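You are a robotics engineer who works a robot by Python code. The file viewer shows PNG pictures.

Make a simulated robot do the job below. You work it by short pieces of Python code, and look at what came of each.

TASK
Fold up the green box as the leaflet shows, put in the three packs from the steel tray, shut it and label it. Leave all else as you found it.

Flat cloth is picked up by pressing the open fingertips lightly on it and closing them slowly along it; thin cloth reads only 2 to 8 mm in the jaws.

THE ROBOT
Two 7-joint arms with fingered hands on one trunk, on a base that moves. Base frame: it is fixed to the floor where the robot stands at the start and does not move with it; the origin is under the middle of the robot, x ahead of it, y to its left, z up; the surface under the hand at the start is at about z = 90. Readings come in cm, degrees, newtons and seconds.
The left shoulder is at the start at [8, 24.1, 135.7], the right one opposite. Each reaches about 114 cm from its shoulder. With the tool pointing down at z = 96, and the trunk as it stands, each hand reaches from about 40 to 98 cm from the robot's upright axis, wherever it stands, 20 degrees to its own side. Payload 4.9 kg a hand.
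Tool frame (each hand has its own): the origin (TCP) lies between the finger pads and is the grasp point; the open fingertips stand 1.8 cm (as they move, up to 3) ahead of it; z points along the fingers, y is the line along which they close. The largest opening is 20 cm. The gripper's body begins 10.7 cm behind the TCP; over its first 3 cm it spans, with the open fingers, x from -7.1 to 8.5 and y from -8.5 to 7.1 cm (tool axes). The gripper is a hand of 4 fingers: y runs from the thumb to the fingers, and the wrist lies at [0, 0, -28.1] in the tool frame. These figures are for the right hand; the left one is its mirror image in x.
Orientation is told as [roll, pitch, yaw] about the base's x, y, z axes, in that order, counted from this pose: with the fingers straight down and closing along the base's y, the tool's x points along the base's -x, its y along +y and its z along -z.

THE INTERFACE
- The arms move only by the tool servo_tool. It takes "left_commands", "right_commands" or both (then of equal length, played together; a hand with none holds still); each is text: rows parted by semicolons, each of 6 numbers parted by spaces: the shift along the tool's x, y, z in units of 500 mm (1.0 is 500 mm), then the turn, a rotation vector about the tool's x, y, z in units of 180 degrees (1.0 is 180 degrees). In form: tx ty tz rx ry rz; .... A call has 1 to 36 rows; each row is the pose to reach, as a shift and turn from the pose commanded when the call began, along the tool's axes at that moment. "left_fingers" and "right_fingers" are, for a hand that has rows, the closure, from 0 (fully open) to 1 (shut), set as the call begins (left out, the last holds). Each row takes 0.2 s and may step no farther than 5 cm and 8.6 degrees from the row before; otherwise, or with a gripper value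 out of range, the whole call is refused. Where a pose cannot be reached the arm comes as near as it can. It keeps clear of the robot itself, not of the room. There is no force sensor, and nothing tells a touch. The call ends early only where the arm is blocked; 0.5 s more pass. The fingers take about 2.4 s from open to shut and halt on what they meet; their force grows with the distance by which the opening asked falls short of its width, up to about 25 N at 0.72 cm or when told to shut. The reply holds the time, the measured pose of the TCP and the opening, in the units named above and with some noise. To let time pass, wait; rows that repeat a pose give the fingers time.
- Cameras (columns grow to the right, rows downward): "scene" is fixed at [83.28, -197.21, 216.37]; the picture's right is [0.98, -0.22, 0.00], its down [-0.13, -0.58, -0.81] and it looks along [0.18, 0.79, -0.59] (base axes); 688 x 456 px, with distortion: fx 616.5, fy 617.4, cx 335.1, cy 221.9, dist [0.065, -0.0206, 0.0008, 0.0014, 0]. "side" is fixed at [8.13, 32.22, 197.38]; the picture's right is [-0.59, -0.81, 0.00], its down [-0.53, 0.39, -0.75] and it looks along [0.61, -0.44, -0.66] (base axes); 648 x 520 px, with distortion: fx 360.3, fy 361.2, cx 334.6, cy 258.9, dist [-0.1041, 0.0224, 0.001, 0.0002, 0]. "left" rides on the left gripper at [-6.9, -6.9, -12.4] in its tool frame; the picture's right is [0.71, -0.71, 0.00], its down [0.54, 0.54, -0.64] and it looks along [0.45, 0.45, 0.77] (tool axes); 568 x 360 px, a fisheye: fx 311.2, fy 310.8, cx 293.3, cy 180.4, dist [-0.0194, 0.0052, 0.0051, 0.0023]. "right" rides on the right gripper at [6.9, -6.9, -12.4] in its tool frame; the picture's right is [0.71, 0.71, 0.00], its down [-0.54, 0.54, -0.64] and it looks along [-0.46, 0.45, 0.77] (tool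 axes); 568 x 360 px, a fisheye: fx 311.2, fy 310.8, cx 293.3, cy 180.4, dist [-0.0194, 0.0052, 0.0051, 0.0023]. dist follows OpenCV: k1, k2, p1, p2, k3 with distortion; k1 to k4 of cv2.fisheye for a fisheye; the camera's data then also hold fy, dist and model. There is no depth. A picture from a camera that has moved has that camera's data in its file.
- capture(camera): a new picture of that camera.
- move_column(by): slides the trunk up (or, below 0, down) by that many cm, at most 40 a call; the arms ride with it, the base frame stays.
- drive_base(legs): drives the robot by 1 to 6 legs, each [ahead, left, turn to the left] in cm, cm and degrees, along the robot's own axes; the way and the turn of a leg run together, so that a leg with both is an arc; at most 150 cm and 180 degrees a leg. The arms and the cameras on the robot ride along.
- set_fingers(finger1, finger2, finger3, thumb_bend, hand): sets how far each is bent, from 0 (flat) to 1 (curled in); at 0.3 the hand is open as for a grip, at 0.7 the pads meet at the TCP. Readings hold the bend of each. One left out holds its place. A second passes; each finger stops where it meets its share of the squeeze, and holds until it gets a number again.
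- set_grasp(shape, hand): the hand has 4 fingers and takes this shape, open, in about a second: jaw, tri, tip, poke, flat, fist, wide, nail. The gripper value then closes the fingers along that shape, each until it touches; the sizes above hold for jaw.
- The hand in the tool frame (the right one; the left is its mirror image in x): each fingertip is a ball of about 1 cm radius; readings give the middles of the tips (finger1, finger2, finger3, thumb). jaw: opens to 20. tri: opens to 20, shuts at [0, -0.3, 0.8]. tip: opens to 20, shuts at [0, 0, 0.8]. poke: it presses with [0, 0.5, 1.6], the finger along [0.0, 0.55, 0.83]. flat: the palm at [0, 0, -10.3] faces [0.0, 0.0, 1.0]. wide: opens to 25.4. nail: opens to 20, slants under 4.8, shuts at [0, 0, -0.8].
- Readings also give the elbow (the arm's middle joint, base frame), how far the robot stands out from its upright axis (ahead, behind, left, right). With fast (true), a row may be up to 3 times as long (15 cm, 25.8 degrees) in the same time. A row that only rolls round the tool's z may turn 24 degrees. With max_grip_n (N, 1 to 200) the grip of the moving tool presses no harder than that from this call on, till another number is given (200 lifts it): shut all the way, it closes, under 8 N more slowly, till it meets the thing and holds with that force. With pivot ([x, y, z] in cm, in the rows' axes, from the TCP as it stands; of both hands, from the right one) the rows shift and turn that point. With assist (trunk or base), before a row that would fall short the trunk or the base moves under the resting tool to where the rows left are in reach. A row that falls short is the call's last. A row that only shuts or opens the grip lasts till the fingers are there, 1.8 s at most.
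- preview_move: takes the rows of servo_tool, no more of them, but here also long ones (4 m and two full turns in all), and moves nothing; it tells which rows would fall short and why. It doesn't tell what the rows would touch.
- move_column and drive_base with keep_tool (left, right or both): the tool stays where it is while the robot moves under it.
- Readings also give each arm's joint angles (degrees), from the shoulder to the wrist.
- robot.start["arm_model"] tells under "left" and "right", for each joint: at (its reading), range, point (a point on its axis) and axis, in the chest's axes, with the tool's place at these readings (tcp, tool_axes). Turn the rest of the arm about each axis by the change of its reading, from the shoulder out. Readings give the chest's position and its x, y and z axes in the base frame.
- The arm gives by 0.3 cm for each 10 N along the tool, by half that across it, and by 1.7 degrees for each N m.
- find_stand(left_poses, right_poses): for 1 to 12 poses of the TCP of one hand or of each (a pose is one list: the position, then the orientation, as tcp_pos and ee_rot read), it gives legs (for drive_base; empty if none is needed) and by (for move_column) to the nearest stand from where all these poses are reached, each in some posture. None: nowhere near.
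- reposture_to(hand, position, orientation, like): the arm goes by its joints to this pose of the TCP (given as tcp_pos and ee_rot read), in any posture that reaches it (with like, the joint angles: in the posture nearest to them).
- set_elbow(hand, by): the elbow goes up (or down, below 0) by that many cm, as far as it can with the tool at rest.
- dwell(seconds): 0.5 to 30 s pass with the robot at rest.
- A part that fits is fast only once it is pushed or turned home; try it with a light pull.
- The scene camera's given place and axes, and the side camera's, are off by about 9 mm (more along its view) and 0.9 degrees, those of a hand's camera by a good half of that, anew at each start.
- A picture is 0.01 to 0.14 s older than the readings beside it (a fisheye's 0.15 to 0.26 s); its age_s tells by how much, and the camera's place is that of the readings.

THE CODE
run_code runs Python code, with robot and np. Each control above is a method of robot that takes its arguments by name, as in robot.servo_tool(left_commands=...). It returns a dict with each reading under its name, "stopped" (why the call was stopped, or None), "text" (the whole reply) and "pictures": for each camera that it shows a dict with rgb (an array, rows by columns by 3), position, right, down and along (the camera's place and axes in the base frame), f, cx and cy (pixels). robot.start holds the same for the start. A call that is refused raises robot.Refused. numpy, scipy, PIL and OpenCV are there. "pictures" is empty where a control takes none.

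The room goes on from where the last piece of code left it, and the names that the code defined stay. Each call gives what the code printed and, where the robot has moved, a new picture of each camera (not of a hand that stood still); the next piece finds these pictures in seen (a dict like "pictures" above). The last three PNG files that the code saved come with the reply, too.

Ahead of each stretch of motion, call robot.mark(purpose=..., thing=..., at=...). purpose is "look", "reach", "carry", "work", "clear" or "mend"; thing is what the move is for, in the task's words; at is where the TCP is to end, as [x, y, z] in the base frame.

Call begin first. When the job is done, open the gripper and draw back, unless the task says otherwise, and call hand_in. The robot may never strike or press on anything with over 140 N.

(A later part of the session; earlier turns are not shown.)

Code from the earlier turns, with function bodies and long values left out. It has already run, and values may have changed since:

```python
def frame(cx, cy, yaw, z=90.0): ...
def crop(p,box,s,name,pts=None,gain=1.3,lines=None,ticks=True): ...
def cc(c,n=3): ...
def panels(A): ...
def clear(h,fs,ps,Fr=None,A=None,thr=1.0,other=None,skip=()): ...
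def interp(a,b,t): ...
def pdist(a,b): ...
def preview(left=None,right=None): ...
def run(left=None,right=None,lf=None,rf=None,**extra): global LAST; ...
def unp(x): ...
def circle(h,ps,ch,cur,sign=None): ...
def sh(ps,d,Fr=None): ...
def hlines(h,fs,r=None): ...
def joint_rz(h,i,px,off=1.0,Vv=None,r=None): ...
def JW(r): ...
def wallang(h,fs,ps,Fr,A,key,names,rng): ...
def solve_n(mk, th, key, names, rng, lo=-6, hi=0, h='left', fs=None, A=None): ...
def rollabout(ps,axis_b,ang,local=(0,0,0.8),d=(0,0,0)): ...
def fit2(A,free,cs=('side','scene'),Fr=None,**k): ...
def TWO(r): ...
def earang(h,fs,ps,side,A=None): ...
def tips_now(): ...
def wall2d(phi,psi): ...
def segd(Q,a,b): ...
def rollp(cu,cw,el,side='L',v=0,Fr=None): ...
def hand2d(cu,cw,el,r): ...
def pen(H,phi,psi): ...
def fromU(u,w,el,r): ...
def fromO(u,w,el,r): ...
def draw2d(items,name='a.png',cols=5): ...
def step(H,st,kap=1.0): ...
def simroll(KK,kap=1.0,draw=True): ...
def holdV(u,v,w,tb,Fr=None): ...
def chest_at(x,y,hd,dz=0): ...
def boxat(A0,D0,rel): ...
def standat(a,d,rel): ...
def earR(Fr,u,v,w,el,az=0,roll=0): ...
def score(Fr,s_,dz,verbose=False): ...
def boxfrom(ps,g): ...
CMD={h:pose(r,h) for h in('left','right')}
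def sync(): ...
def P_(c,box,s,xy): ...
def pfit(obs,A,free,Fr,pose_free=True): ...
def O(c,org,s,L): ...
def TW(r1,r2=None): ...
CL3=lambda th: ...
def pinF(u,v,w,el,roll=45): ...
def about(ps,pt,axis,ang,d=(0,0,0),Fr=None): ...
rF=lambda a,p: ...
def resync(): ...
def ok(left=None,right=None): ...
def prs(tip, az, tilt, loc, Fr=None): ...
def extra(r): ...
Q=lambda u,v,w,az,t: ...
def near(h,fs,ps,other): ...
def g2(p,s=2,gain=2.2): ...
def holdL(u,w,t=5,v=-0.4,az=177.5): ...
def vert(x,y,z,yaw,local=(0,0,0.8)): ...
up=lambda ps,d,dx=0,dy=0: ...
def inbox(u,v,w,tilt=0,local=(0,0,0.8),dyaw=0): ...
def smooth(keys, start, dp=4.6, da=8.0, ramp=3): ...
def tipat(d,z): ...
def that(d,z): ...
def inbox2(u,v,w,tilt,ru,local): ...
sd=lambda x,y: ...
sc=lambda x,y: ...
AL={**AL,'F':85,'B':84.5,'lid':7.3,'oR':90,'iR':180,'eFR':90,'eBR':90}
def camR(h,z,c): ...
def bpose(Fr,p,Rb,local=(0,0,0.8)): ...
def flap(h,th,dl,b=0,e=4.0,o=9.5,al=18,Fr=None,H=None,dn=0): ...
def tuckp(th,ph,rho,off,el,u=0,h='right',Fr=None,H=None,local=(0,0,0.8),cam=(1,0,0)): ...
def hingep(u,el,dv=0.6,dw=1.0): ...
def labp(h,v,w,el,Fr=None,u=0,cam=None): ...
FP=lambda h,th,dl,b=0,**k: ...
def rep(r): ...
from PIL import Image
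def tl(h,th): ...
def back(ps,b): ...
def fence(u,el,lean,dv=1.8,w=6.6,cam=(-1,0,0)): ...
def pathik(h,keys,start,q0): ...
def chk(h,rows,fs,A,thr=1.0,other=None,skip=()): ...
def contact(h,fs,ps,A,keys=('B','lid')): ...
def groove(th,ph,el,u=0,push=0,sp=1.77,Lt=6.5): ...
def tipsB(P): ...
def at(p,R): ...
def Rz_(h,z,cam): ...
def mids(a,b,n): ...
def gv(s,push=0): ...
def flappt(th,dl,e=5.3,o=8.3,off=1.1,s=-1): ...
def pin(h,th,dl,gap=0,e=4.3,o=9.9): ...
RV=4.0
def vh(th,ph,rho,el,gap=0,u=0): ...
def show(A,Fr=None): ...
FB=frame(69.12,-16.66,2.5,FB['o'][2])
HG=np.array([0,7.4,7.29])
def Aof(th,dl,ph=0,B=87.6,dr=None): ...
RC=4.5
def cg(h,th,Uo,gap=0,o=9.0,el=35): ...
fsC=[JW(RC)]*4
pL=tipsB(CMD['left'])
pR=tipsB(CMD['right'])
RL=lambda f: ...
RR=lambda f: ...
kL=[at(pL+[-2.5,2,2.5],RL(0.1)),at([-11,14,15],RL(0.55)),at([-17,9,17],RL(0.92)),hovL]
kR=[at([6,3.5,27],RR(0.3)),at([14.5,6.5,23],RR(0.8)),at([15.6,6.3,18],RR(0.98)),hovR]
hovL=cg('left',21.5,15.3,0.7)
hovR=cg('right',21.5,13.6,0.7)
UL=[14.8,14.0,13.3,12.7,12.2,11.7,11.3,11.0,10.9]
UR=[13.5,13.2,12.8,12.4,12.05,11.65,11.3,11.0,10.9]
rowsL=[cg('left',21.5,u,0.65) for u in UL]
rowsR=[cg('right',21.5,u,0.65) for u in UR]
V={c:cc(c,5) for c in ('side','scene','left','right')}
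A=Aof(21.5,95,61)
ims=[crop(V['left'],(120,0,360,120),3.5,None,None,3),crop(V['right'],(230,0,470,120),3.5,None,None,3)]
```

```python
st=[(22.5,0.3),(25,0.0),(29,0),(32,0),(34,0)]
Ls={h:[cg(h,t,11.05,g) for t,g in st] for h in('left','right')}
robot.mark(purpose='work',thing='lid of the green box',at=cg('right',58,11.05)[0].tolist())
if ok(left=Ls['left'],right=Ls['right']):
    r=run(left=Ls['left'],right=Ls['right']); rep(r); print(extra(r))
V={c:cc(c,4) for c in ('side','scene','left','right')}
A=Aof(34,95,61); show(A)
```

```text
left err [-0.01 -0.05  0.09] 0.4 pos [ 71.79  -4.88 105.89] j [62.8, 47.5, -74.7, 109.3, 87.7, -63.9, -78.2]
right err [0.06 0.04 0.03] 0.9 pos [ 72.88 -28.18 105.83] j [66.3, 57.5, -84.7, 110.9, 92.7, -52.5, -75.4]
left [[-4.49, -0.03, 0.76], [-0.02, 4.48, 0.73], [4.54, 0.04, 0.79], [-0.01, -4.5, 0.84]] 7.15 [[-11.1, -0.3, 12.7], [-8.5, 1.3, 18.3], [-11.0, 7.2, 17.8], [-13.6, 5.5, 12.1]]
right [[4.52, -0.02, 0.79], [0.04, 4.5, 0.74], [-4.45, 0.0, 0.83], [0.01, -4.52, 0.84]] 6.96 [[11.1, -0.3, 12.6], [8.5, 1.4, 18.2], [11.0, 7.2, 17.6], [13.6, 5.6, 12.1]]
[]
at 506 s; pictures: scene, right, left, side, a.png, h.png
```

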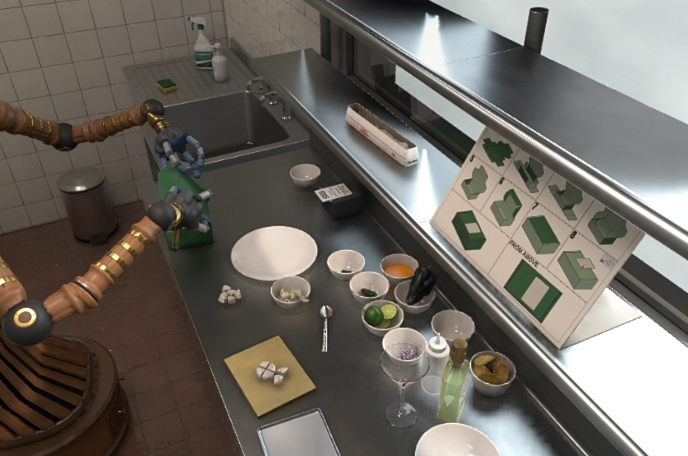

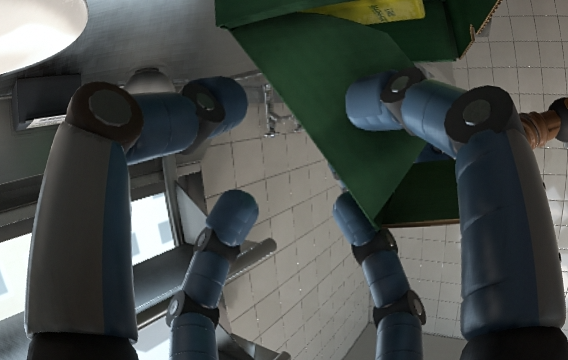

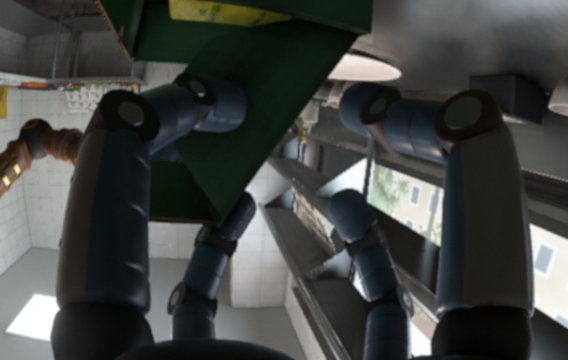

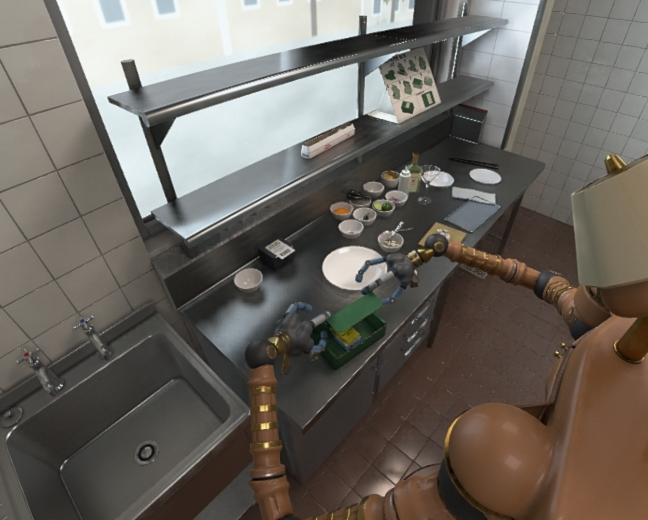

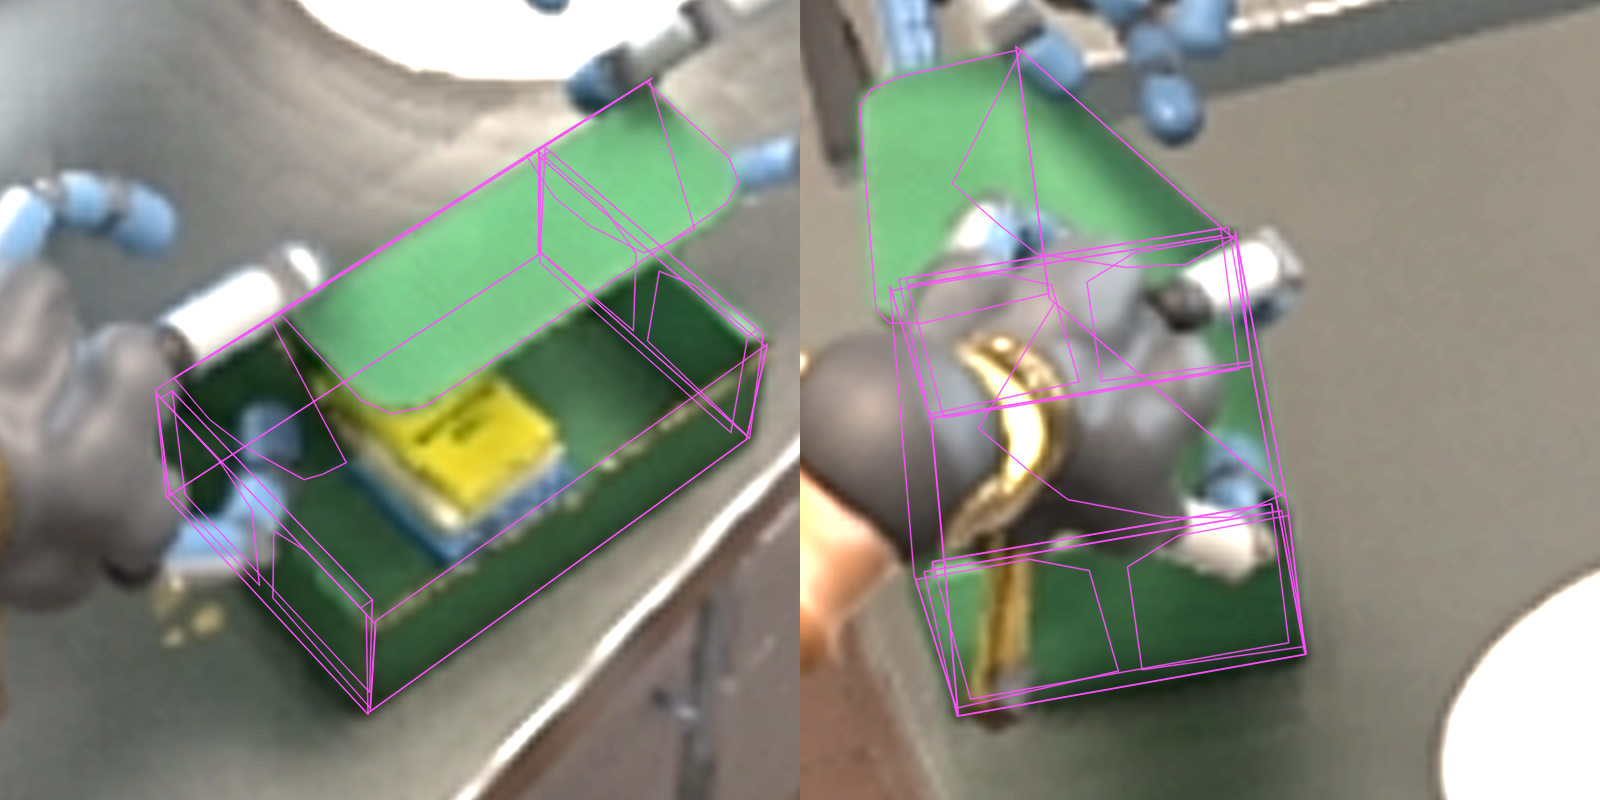

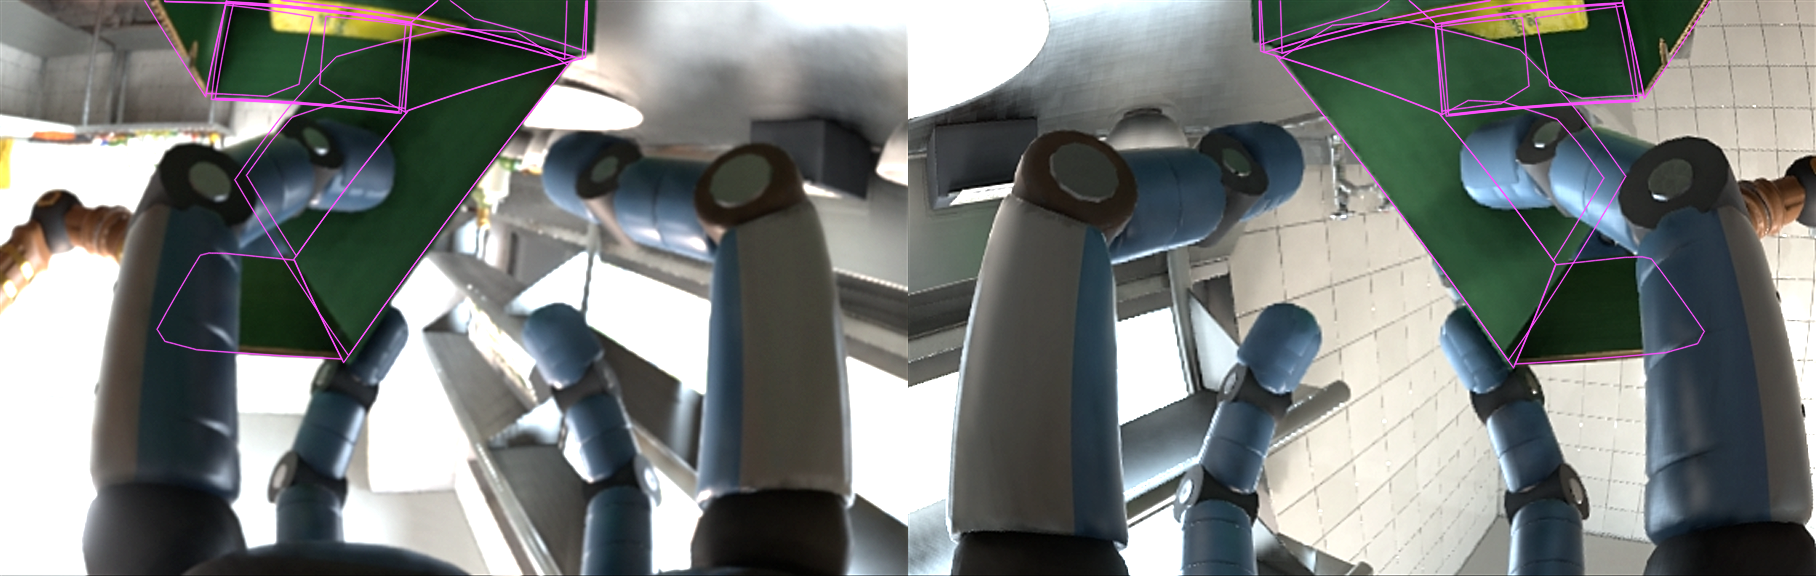

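```python
st=[(36,11.05),(40,11.05),(45,11.1),(50,11.2),(54,11.3),(56.5,11.4),(57.5,11.45)]
Ls={h:[cg(h,t,u) for t,u in st] for h in('left','right')}
if ok(left=Ls['left'],right=Ls['right']):
    r=run(left=Ls['left'],right=Ls['right']); rep(r); print(extra(r))
V={c:cc(c,4) for c in ('side','scene','left','right')}
A=Aof(57.5,88,61); show(A)
```

```text
left err [-0.15 -0.19  0.07] 0.3 pos [ 68.71  -4.74 103.51] j [77.7, 33.7, -83.9, 116.8, 80.9, -56.3, -103.6]
right err [ 0.01 -0.04  0.12] 0.6 pos [ 69.92 -28.78 103.56] j [79.5, 46.4, -93.8, 118.1, 84.7, -42.4, -99.0]
left [[-4.45, -0.01, 0.9], [0.0, 4.51, 0.88], [4.54, 0.04, 0.79], [-0.01, -4.5, 0.84]] 7.12 [[-11.2, -1.8, 9.2], [-8.6, -2.6, 14.9], [-11.2, 2.9, 16.8], [-13.8, 3.6, 11.0]]
right [[4.52, -0.02, 0.79], [0.04, 4.5, 0.74], [-4.45, 0.0, 0.83], [0.01, -4.52, 0.84]] 6.99 [[11.6, -1.8, 9.2], [9.0, -2.5, 15.0], [11.4, 3.1, 16.7], [14.1, 3.8, 11.0]]
[]
at 507 s; pictures: scene, right, left, side, a.png, h.png
```

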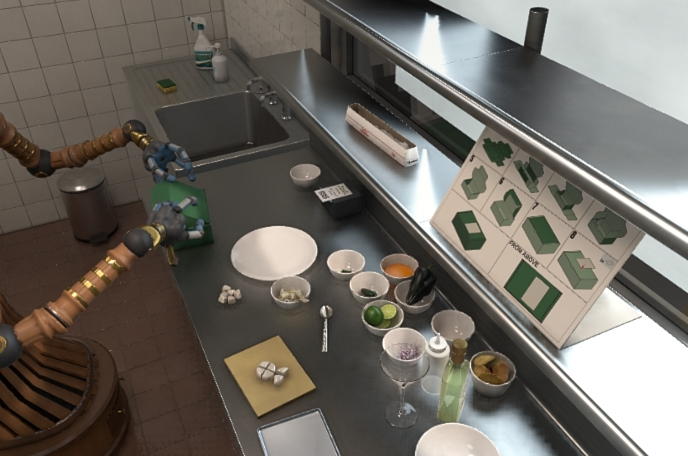

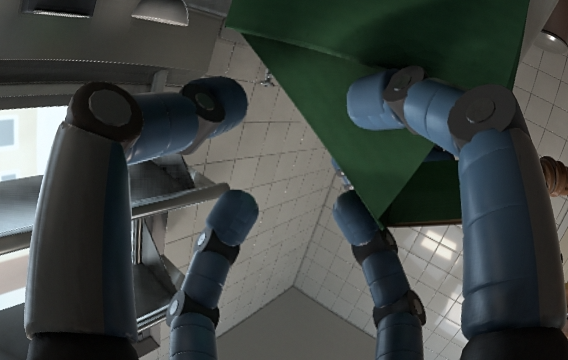

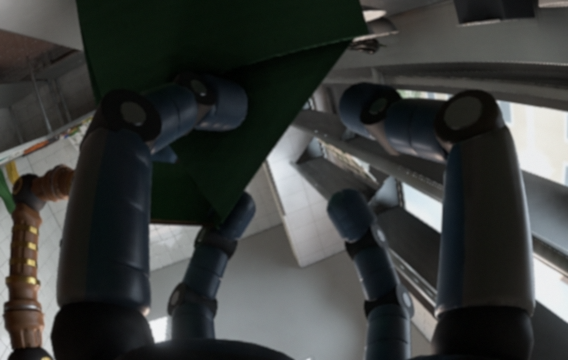

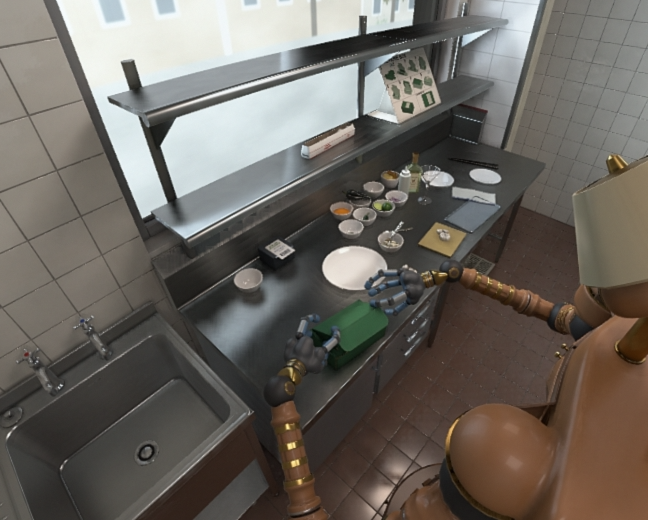

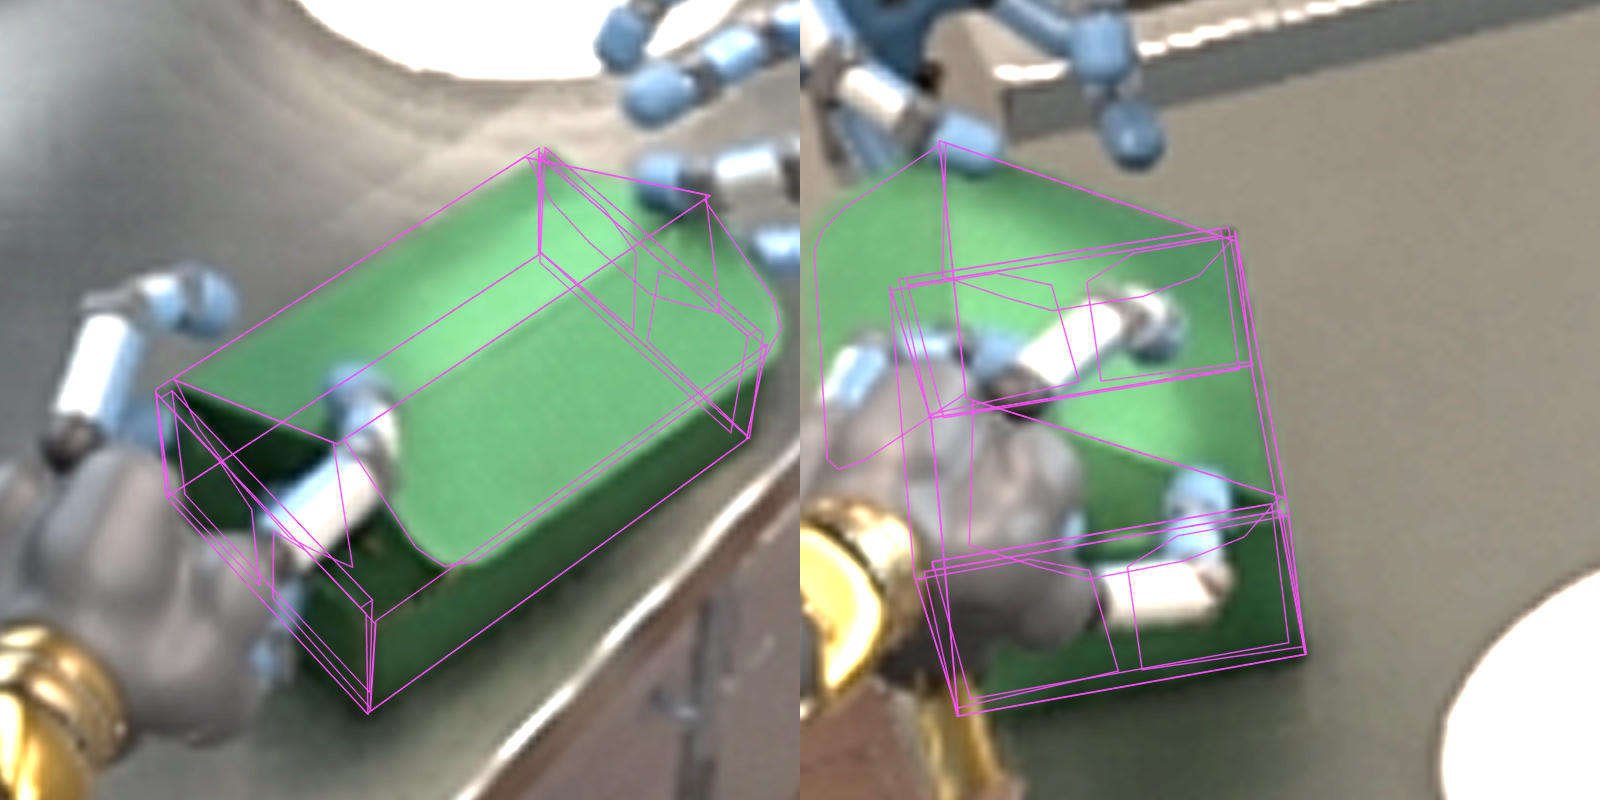

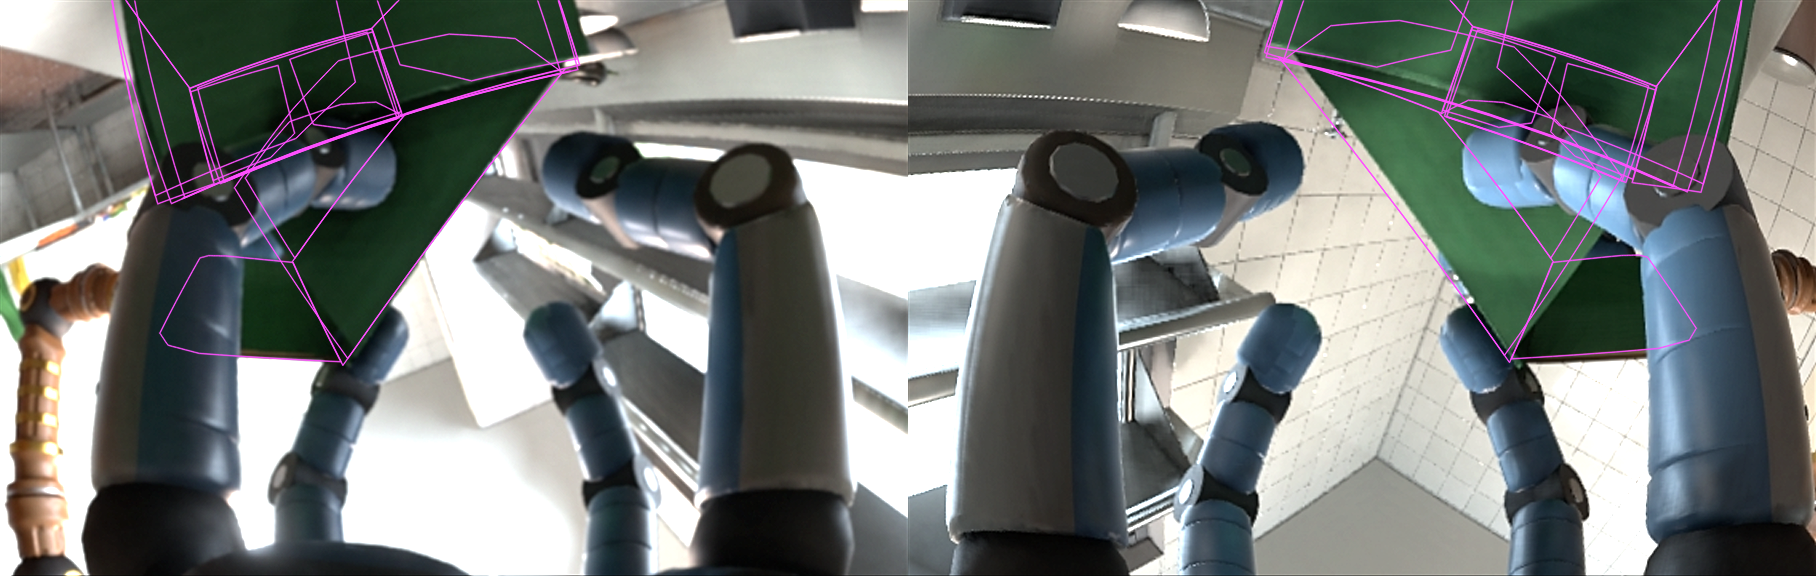

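```python
HG=np.array([0,7.15,7.3]); AL['B']=89.5
def Aof(th,dl,ph=0,B=89.5,dr=None): return {**AL,'B':B,'lid':th+90-B,'dL':dl,'dR':dl if dr is None else dr,'tk':ph}
A=Aof(58,87,61)
UV=0.8
def vh2(th,ph,rho,gl=0.0,gap=0):
    # tilt chosen so that the upper pair stands gl off the lid
    f=np.radians(ph); lo=-rho*np.sin(f)+(1.1+gap)*np.cos(f)
    el=180-np.degrees(np.arcsin((1.1+gl-lo)/(RV*2**.5)))-th
    return vh(th,ph,rho,el,gap,UV),el
for s in[(58,61,3.7),(58,75,3.55),(57,90,3.4),(57,104,3.25),(64,103,3.2),(71,101,3.2)]:
    P,el=vh2(*s,gl=0.1); print(s,round(el),np.round(tipsB(P),1),{k:v[:2] for k,v in contact('right',[JW(RV)]*4,P,Aof(s[0],87,s[1]),('tk','lid','F')).items()}, np.round(panels(Aof(s[0],87,s[1]))['tk'][4][1:],1))
seat=vh2(58,61,3.7,0.1)[0]; hovR=(seat[0]+FB['R']@np.array([0,-0.1,1.2]),seat[1])
pR=tipsB(CMD['right']); RR=lambda f: interp(CMD['right'],hovR,f)[1]
print(pR,tipsB(hovR),pdist(CMD['right'],hovR))
kR=[at(pR+[1.8,0.5,2.0],RR(0.04)),at([12.5,-0.5,19.5],RR(0.4)),at([6,-4,19],RR(0.85)),hovR]
rowsR=smooth(kR,CMD['right'],dp=4)
print(len(rowsR),chk('right',rowsR,[JW(4.2)]*4,A,1.0,other=('left',fsC,[CMD['left']])))
print(preview(right=rowsR+[vh2(58,75,3.55)[0],vh2(57,104,3.25)[0],vh2(71,101,3.2)[0]])[:300])
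```

```text
(58, 61, 3.7) 78 [ 0.8 -5.5 14.3] {'tk': (0.03, 'f0d'), 'lid': (0.11, 'f2d'), 'F': (5.43, 'f0d')} [-10.4  11.3]
(58, 75, 3.55) 72 [ 0.8 -5.2 13.9] {'tk': (0.03, 'f0d'), 'lid': (0.11, 'f2d'), 'F': (4.61, 'f0d')} [-9.4 10. ]
(57, 90, 3.4) 69 [ 0.8 -4.5 13.6] {'tk': (0.03, 'f1d'), 'lid': (0.1, 'f2d'), 'F': (4.19, 'f0d')} [-8.   9.2]
(57, 104, 3.25) 68 [ 0.8 -3.9 13.1] {'tk': (0.03, 'f0d'), 'lid': (0.1, 'f2d'), 'F': (3.83, 'f0d')} [-6.5  8.5]
(64, 103, 3.2) 62 [ 0.8 -4.5 11.8] {'tk': (0.03, 'f0d'), 'lid': (0.11, 'f2d'), 'F': (2.14, 'f0d')} [-6.7  6.8]
(71, 101, 3.2) 55 [ 0.8 -5.1 10.4] {'tk': (0.03, 'f0d'), 'lid': (0.11, 'f2d'), 'F': (0.4, 'f1d')} [-6.8  5.1]
[11.45  0.65 12.89] [ 0.8  -5.61 15.54] (np.float64(13.209014607984857), np.float64(69.11459806860468))
12 []
every row is in reach
right fingertips at the last pose, as now bent (base frame): [[61.6, -21.0, 98.9], [61.3, -14.6, 98.9], [66.7, -14.3, 102.3], [67.0, -20.7, 102.4]]
at 507 s; pictures: scene, side
```

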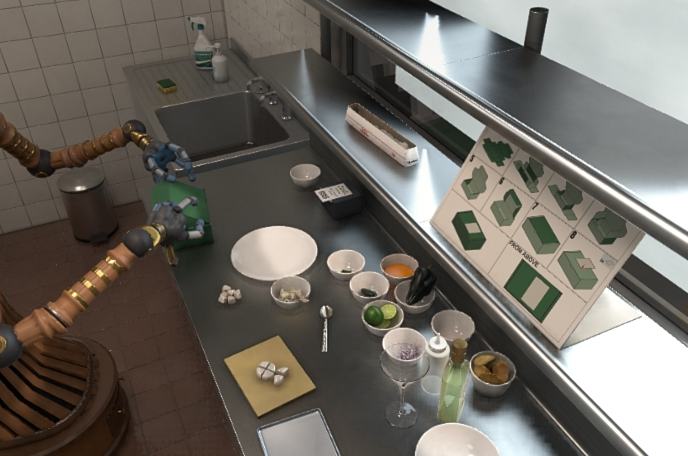

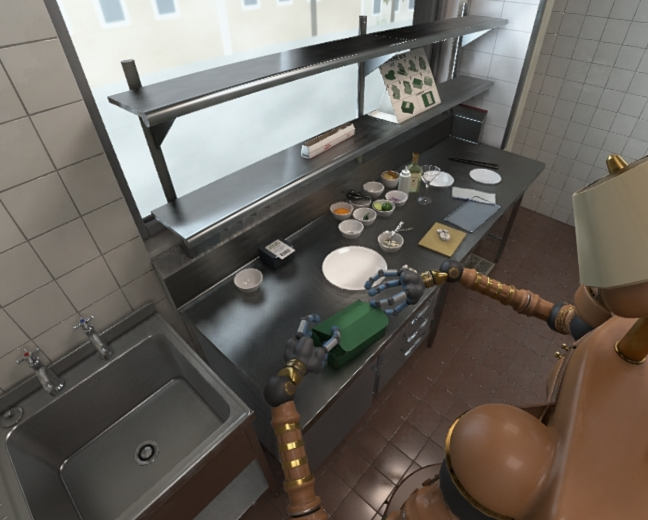

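```python
robot.mark(purpose='reach',thing='tuck flap of the green box lid',at=hovR[0].tolist())
if ok(right=rowsR):
    r=run(right=rowsR,rf=0.7); rep(r); print(extra(r))
V={c:cc(c,4) for c in ('side','scene','left','right')}
show(A)
```

```text
right err [ 0.08  0.06 -0.02] 0.6 pos [ 63.47 -17.65 106.61] j [28.3, 90.6, -90.7, 115.5, 78.7, -89.2, -46.8]
left [[-4.38, -0.06, 0.84], [0.05, 4.39, 0.76], [4.54, 0.04, 0.79], [-0.01, -4.5, 0.84]] 7.06 [[-11.4, -1.7, 9.0], [-8.9, -2.5, 14.7], [-11.3, 2.9, 16.6], [-13.9, 3.7, 10.8]]
right [[3.84, -0.01, 0.8], [-0.07, 3.89, 0.79], [-3.88, -0.01, 0.85], [-0.05, -4.05, 0.8]] 5.92 [[3.5, -8.2, 15.0], [-2.0, -8.2, 15.0], [-2.0, -2.8, 16.0], [3.6, -2.7, 16.1]]
[]
at 511 s; pictures: scene, right, side, a.png, h.png
```

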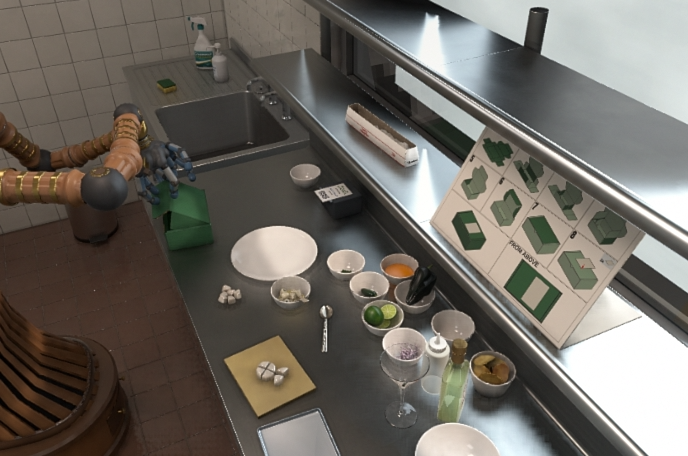

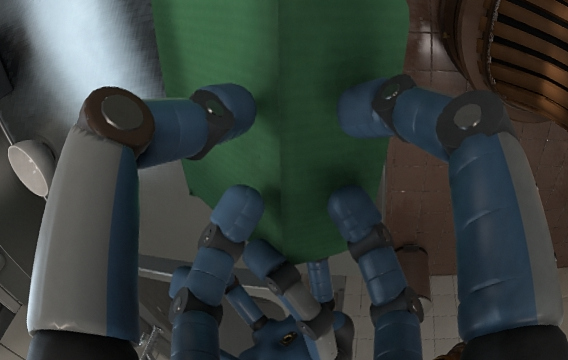

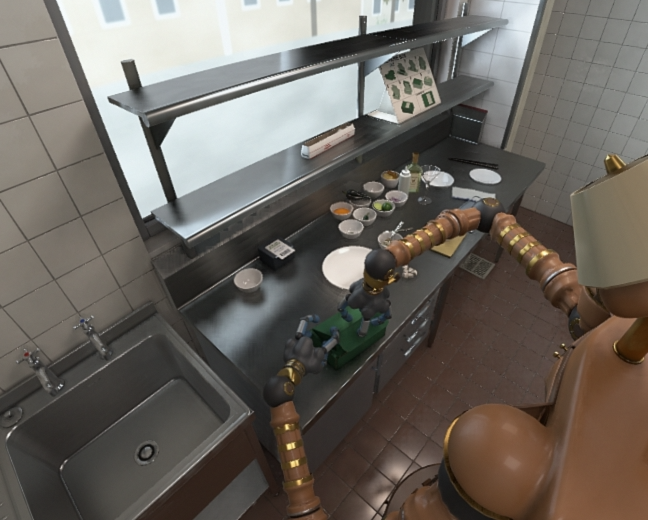

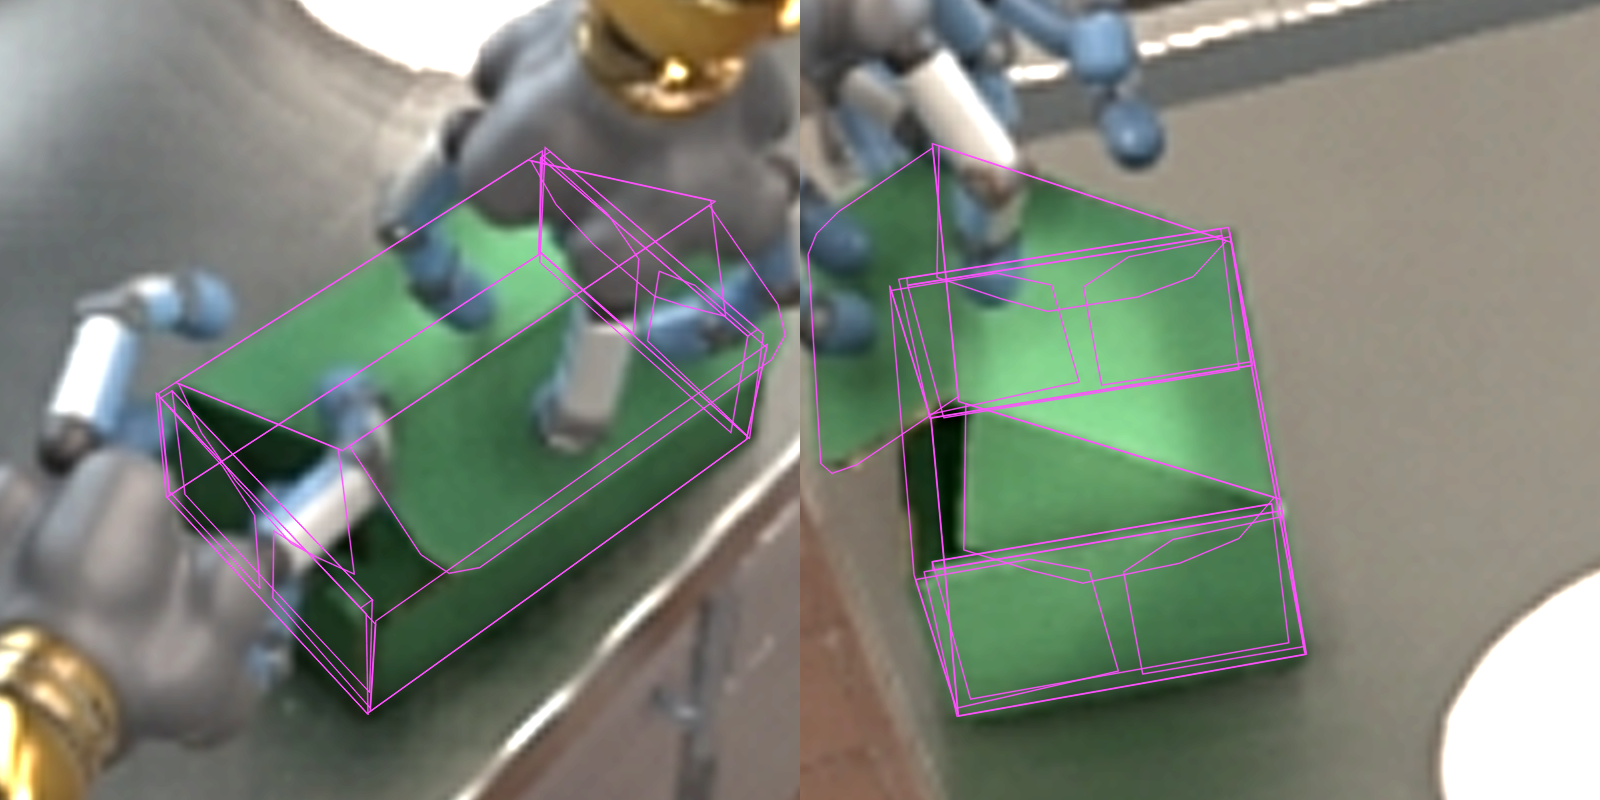

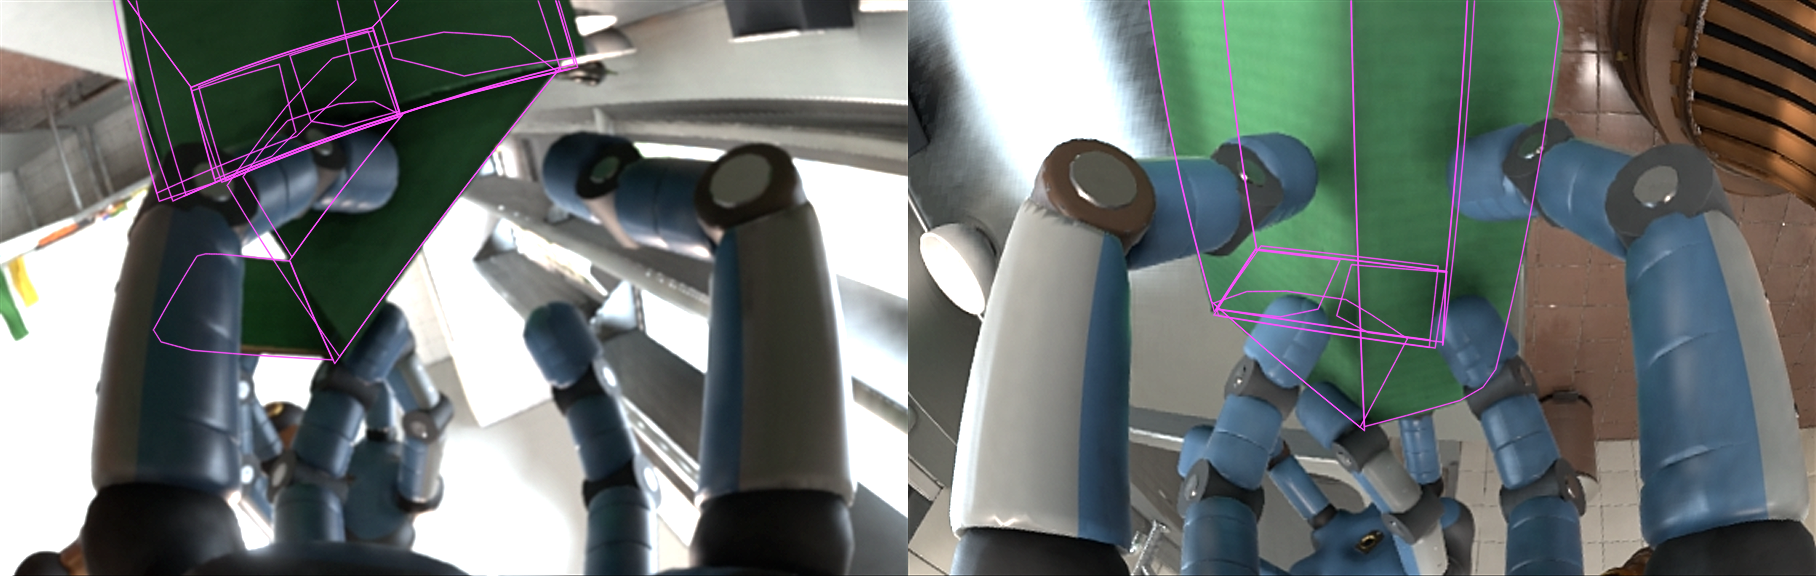

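```python
seat=vh2(58,63,3.7,0.05)[0]
PF=fence(UV+1.6,58,16,2.1,7.4)
print(contact('left',[JW(1.0)]*4,PF,A))
pL=tipsB(CMD['left'])
aR=[interp(CMD['right'],seat,f) for f in(0.3,0.7,1.0)]
aL=[CMD['left']]*3+[at(pL+d,CMD['left'][1]) for d in([-0.3,0.3,0.4],[-1.3,1.0,1.4],[-2.6,2.2,2.6])]
RL=lambda f: interp(aL[-1],PF,f)[1]
kL=[at([-13,9,16],RL(0.35)),at([-6,12.5,13],RL(0.8)),at(tipsB(PF)+[-1.5,1.6,1.3],PF[1]),PF]
bL=smooth(kL,aL[-1],dp=4)
c1=chk('left',aL[3:],fsC,A,0.5,other=('right',[JW(4)]*4,[seat])); c2=chk('left',bL[:4],fsC,A,0.8,other=('right',[JW(4)]*4,[seat])); c3=chk('left',bL[3:],[JW(1)]*4,A,0.8,other=('right',[JW(4)]*4,[seat]))
print(len(bL),c1,c2,c3)
robot.mark(purpose='reach',thing='back wall of the green box',at=PF[0].tolist())
if not c2 and ok(left=aL+bL,right=aR):
    r=run(left=aL,right=aR)
    if not r['stopped'] and ok(left=bL):
        r=run(left=bL,lf=1.0); rep(r); print(extra(r))
V={c:cc(c,4) for c in ('side','scene','left','right')}
A=Aof(58,87,63); show(A)
```

```text
{'B': (-0.06, 'f0d', [0.7, 8.0, 8.0]), 'lid': (-0.06, 'f0d', [0.7, 8.0, 8.0])}
11 [(0, {'dL': (0.41, 'f0d')})] [] [(7, {'B': (-0.05, 'f0d'), 'lid': (-0.05, 'f0d')})]
left err [-0.04 -0.17 -0.12] 0.5 pos [ 70.9   -2.03 105.92] j [74.1, 37.3, -78.5, 114.5, 84.8, -57.0, -103.5]
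right err [-0.08  0.05 -0.03] 1.0 pos [ 63.42 -17.66 105.3 ] j [28.2, 89.8, -91.9, 115.6, 77.0, -88.7, -46.5]
left err [ 0.14 -0.07  0.01] 0.5 pos [ 78.81 -18.31  98.36] j [19.8, 71.8, -76.7, 61.8, 102.0, -86.3, -92.0]
left [[-1.26, 0.04, 0.98], [-0.03, 1.01, 0.97], [1.32, -0.01, 1.06], [-0.05, -1.06, 0.94]] 0.0 [[1.8, 8.3, 7.1], [3.2, 8.8, 7.8], [3.4, 10.4, 7.3], [1.9, 9.9, 6.7]]
right [[3.84, -0.01, 0.8], [0.0, 3.88, 0.84], [-3.94, -0.06, 0.88], [-0.05, -4.05, 0.8]] 5.85 [[3.7, -8.1, 13.8], [-1.8, -8.2, 13.6], [-1.8, -2.7, 14.7], [3.8, -2.7, 14.9]]
[]
at 516 s; pictures: scene, right, left, side, a.png, h.png
```

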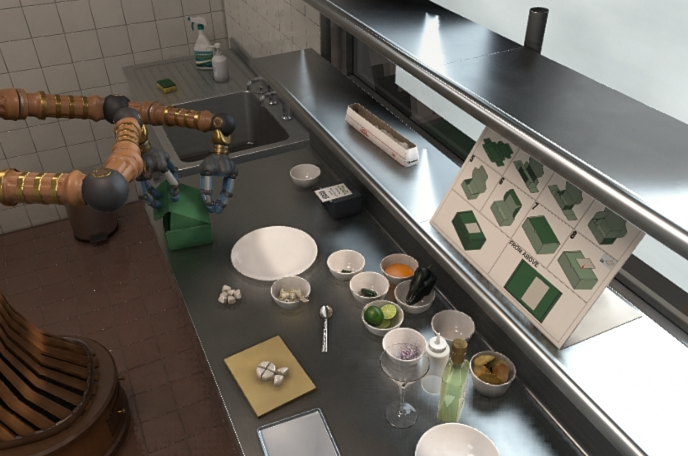

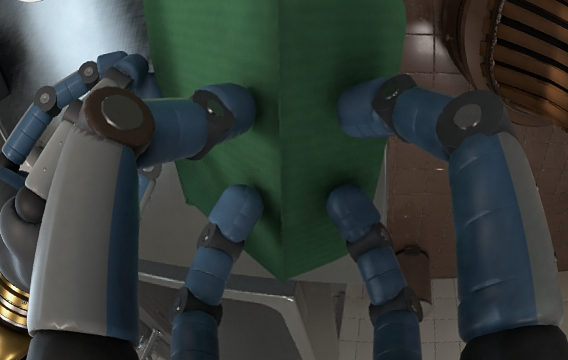

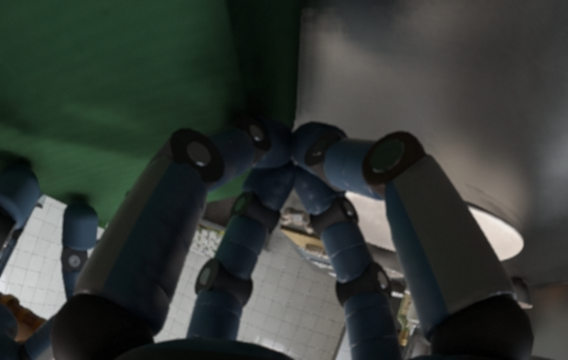

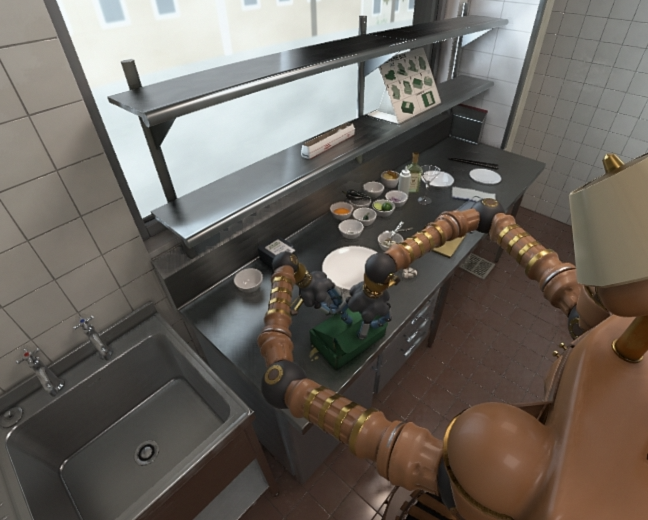

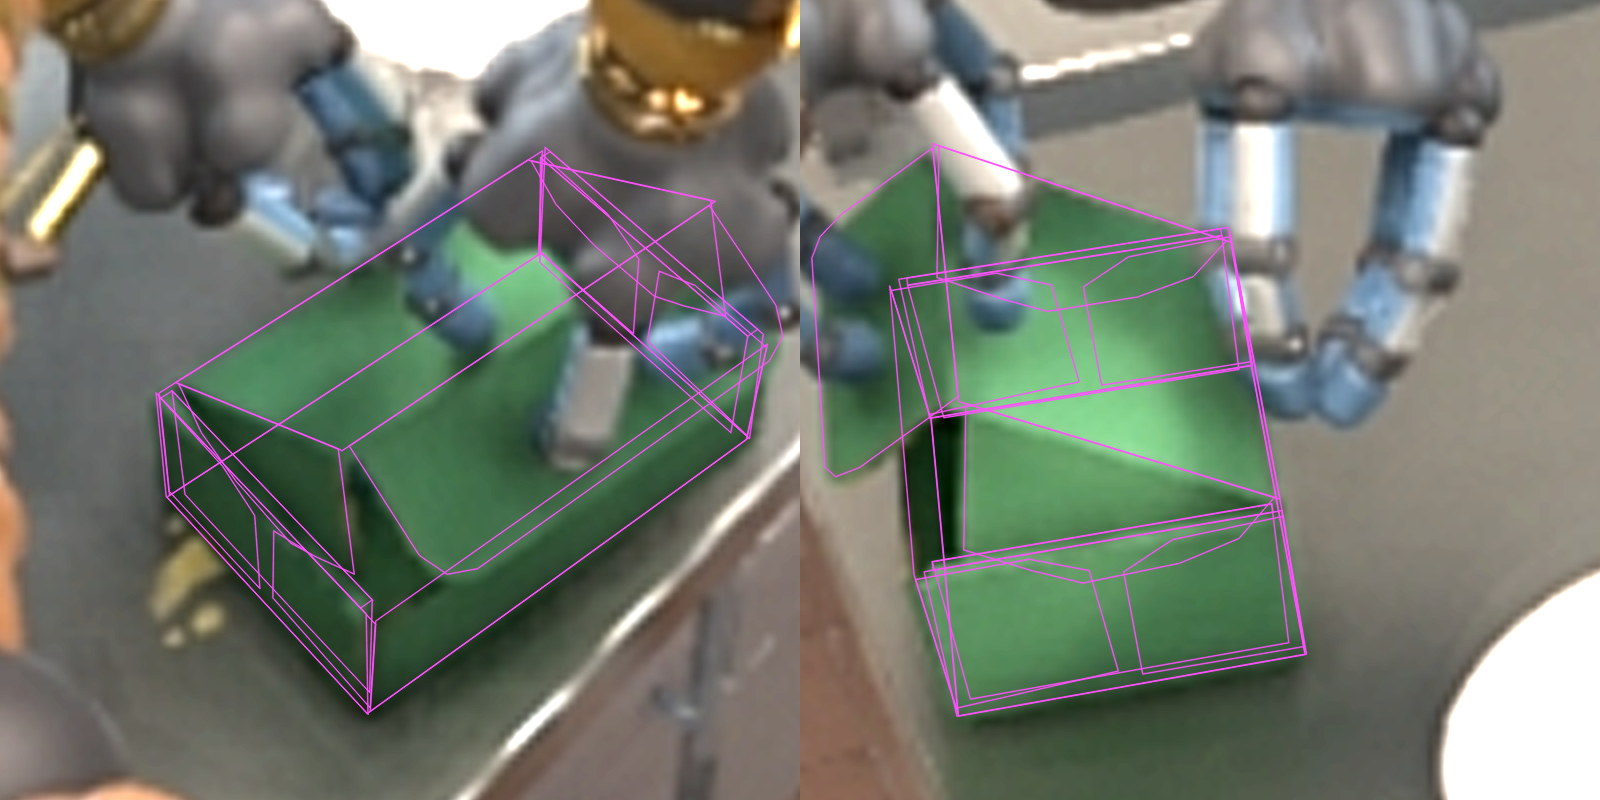

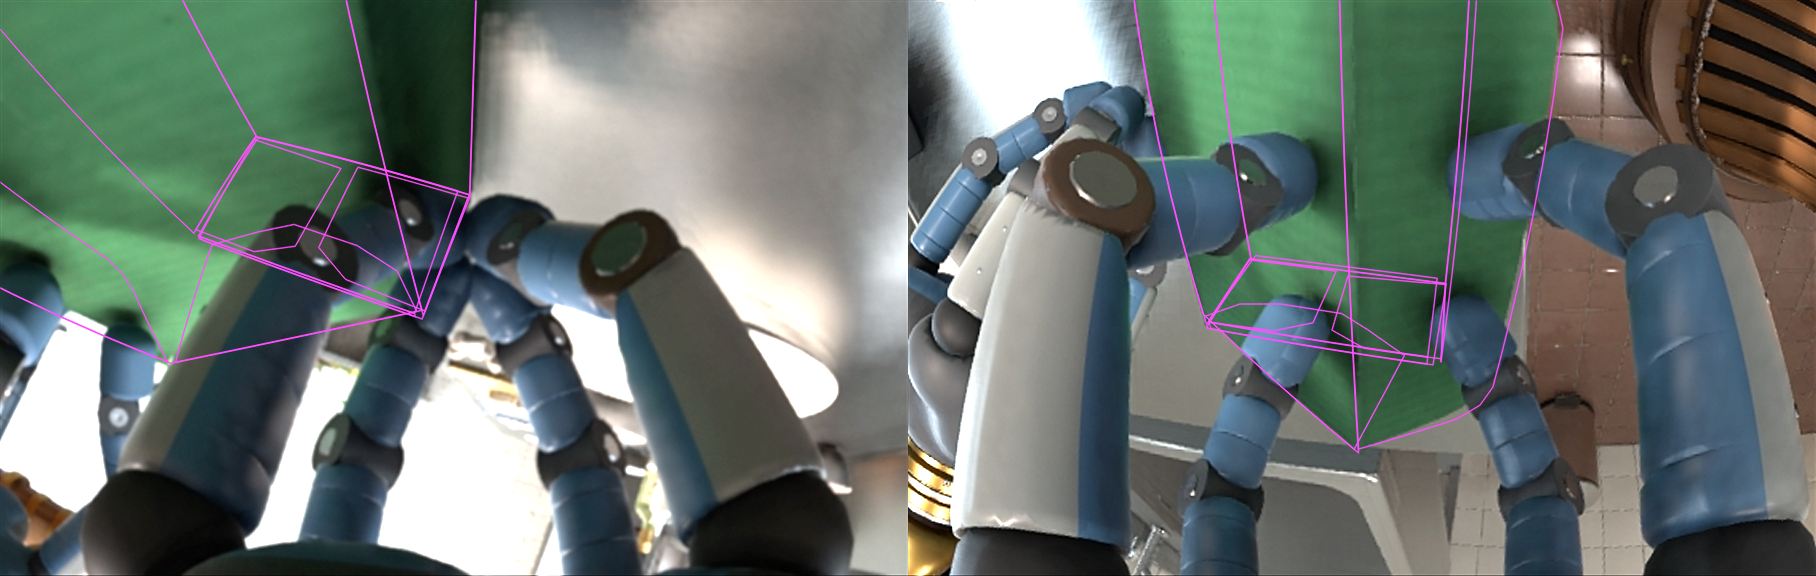

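```python
SB=[(58,63,3.7),(56.5,76,3.55),(54.5,91,3.4),(54,105,3.3)]
ss=mids(SB[0],SB[1],3)+mids(SB[1],SB[2],3)+mids(SB[2],SB[3],3)
rowsR=[vh2(*s,gl=0.15)[0] for s in ss]
robot.mark(purpose='work',thing='tuck flap of the green box lid',at=rowsR[-1][0].tolist())
if ok(right=rowsR):
    r=run(right=rowsR); rep(r); print(extra(r))
V={c:cc(c,4) for c in ('side','scene','left','right')}
A=Aof(54,87,105); show(A)
```

```text
right err [-0.15 -0.15  0.11] 0.8 pos [ 65.18 -17.78 104.87] j [28.5, 90.7, -94.7, 119.1, 67.9, -86.7, -42.5]
left [[-0.99, 0.02, 0.96], [0.02, 0.78, 0.86], [0.98, 0.04, 0.98], [-0.02, -0.93, 0.82]] 0.0 [[2.1, 8.4, 7.2], [3.1, 8.8, 7.9], [3.3, 10.0, 7.5], [2.0, 9.8, 6.9]]
right [[3.92, -0.01, 0.79], [-0.05, 4.03, 0.75], [-4.02, -0.01, 0.74], [-0.05, -4.05, 0.8]] 6.01 [[3.8, -6.3, 12.9], [-1.9, -6.4, 12.9], [-1.9, -1.1, 14.8], [3.8, -1.0, 14.8]]
[]
at 518 s; pictures: scene, right, side, a.png, h.png
```

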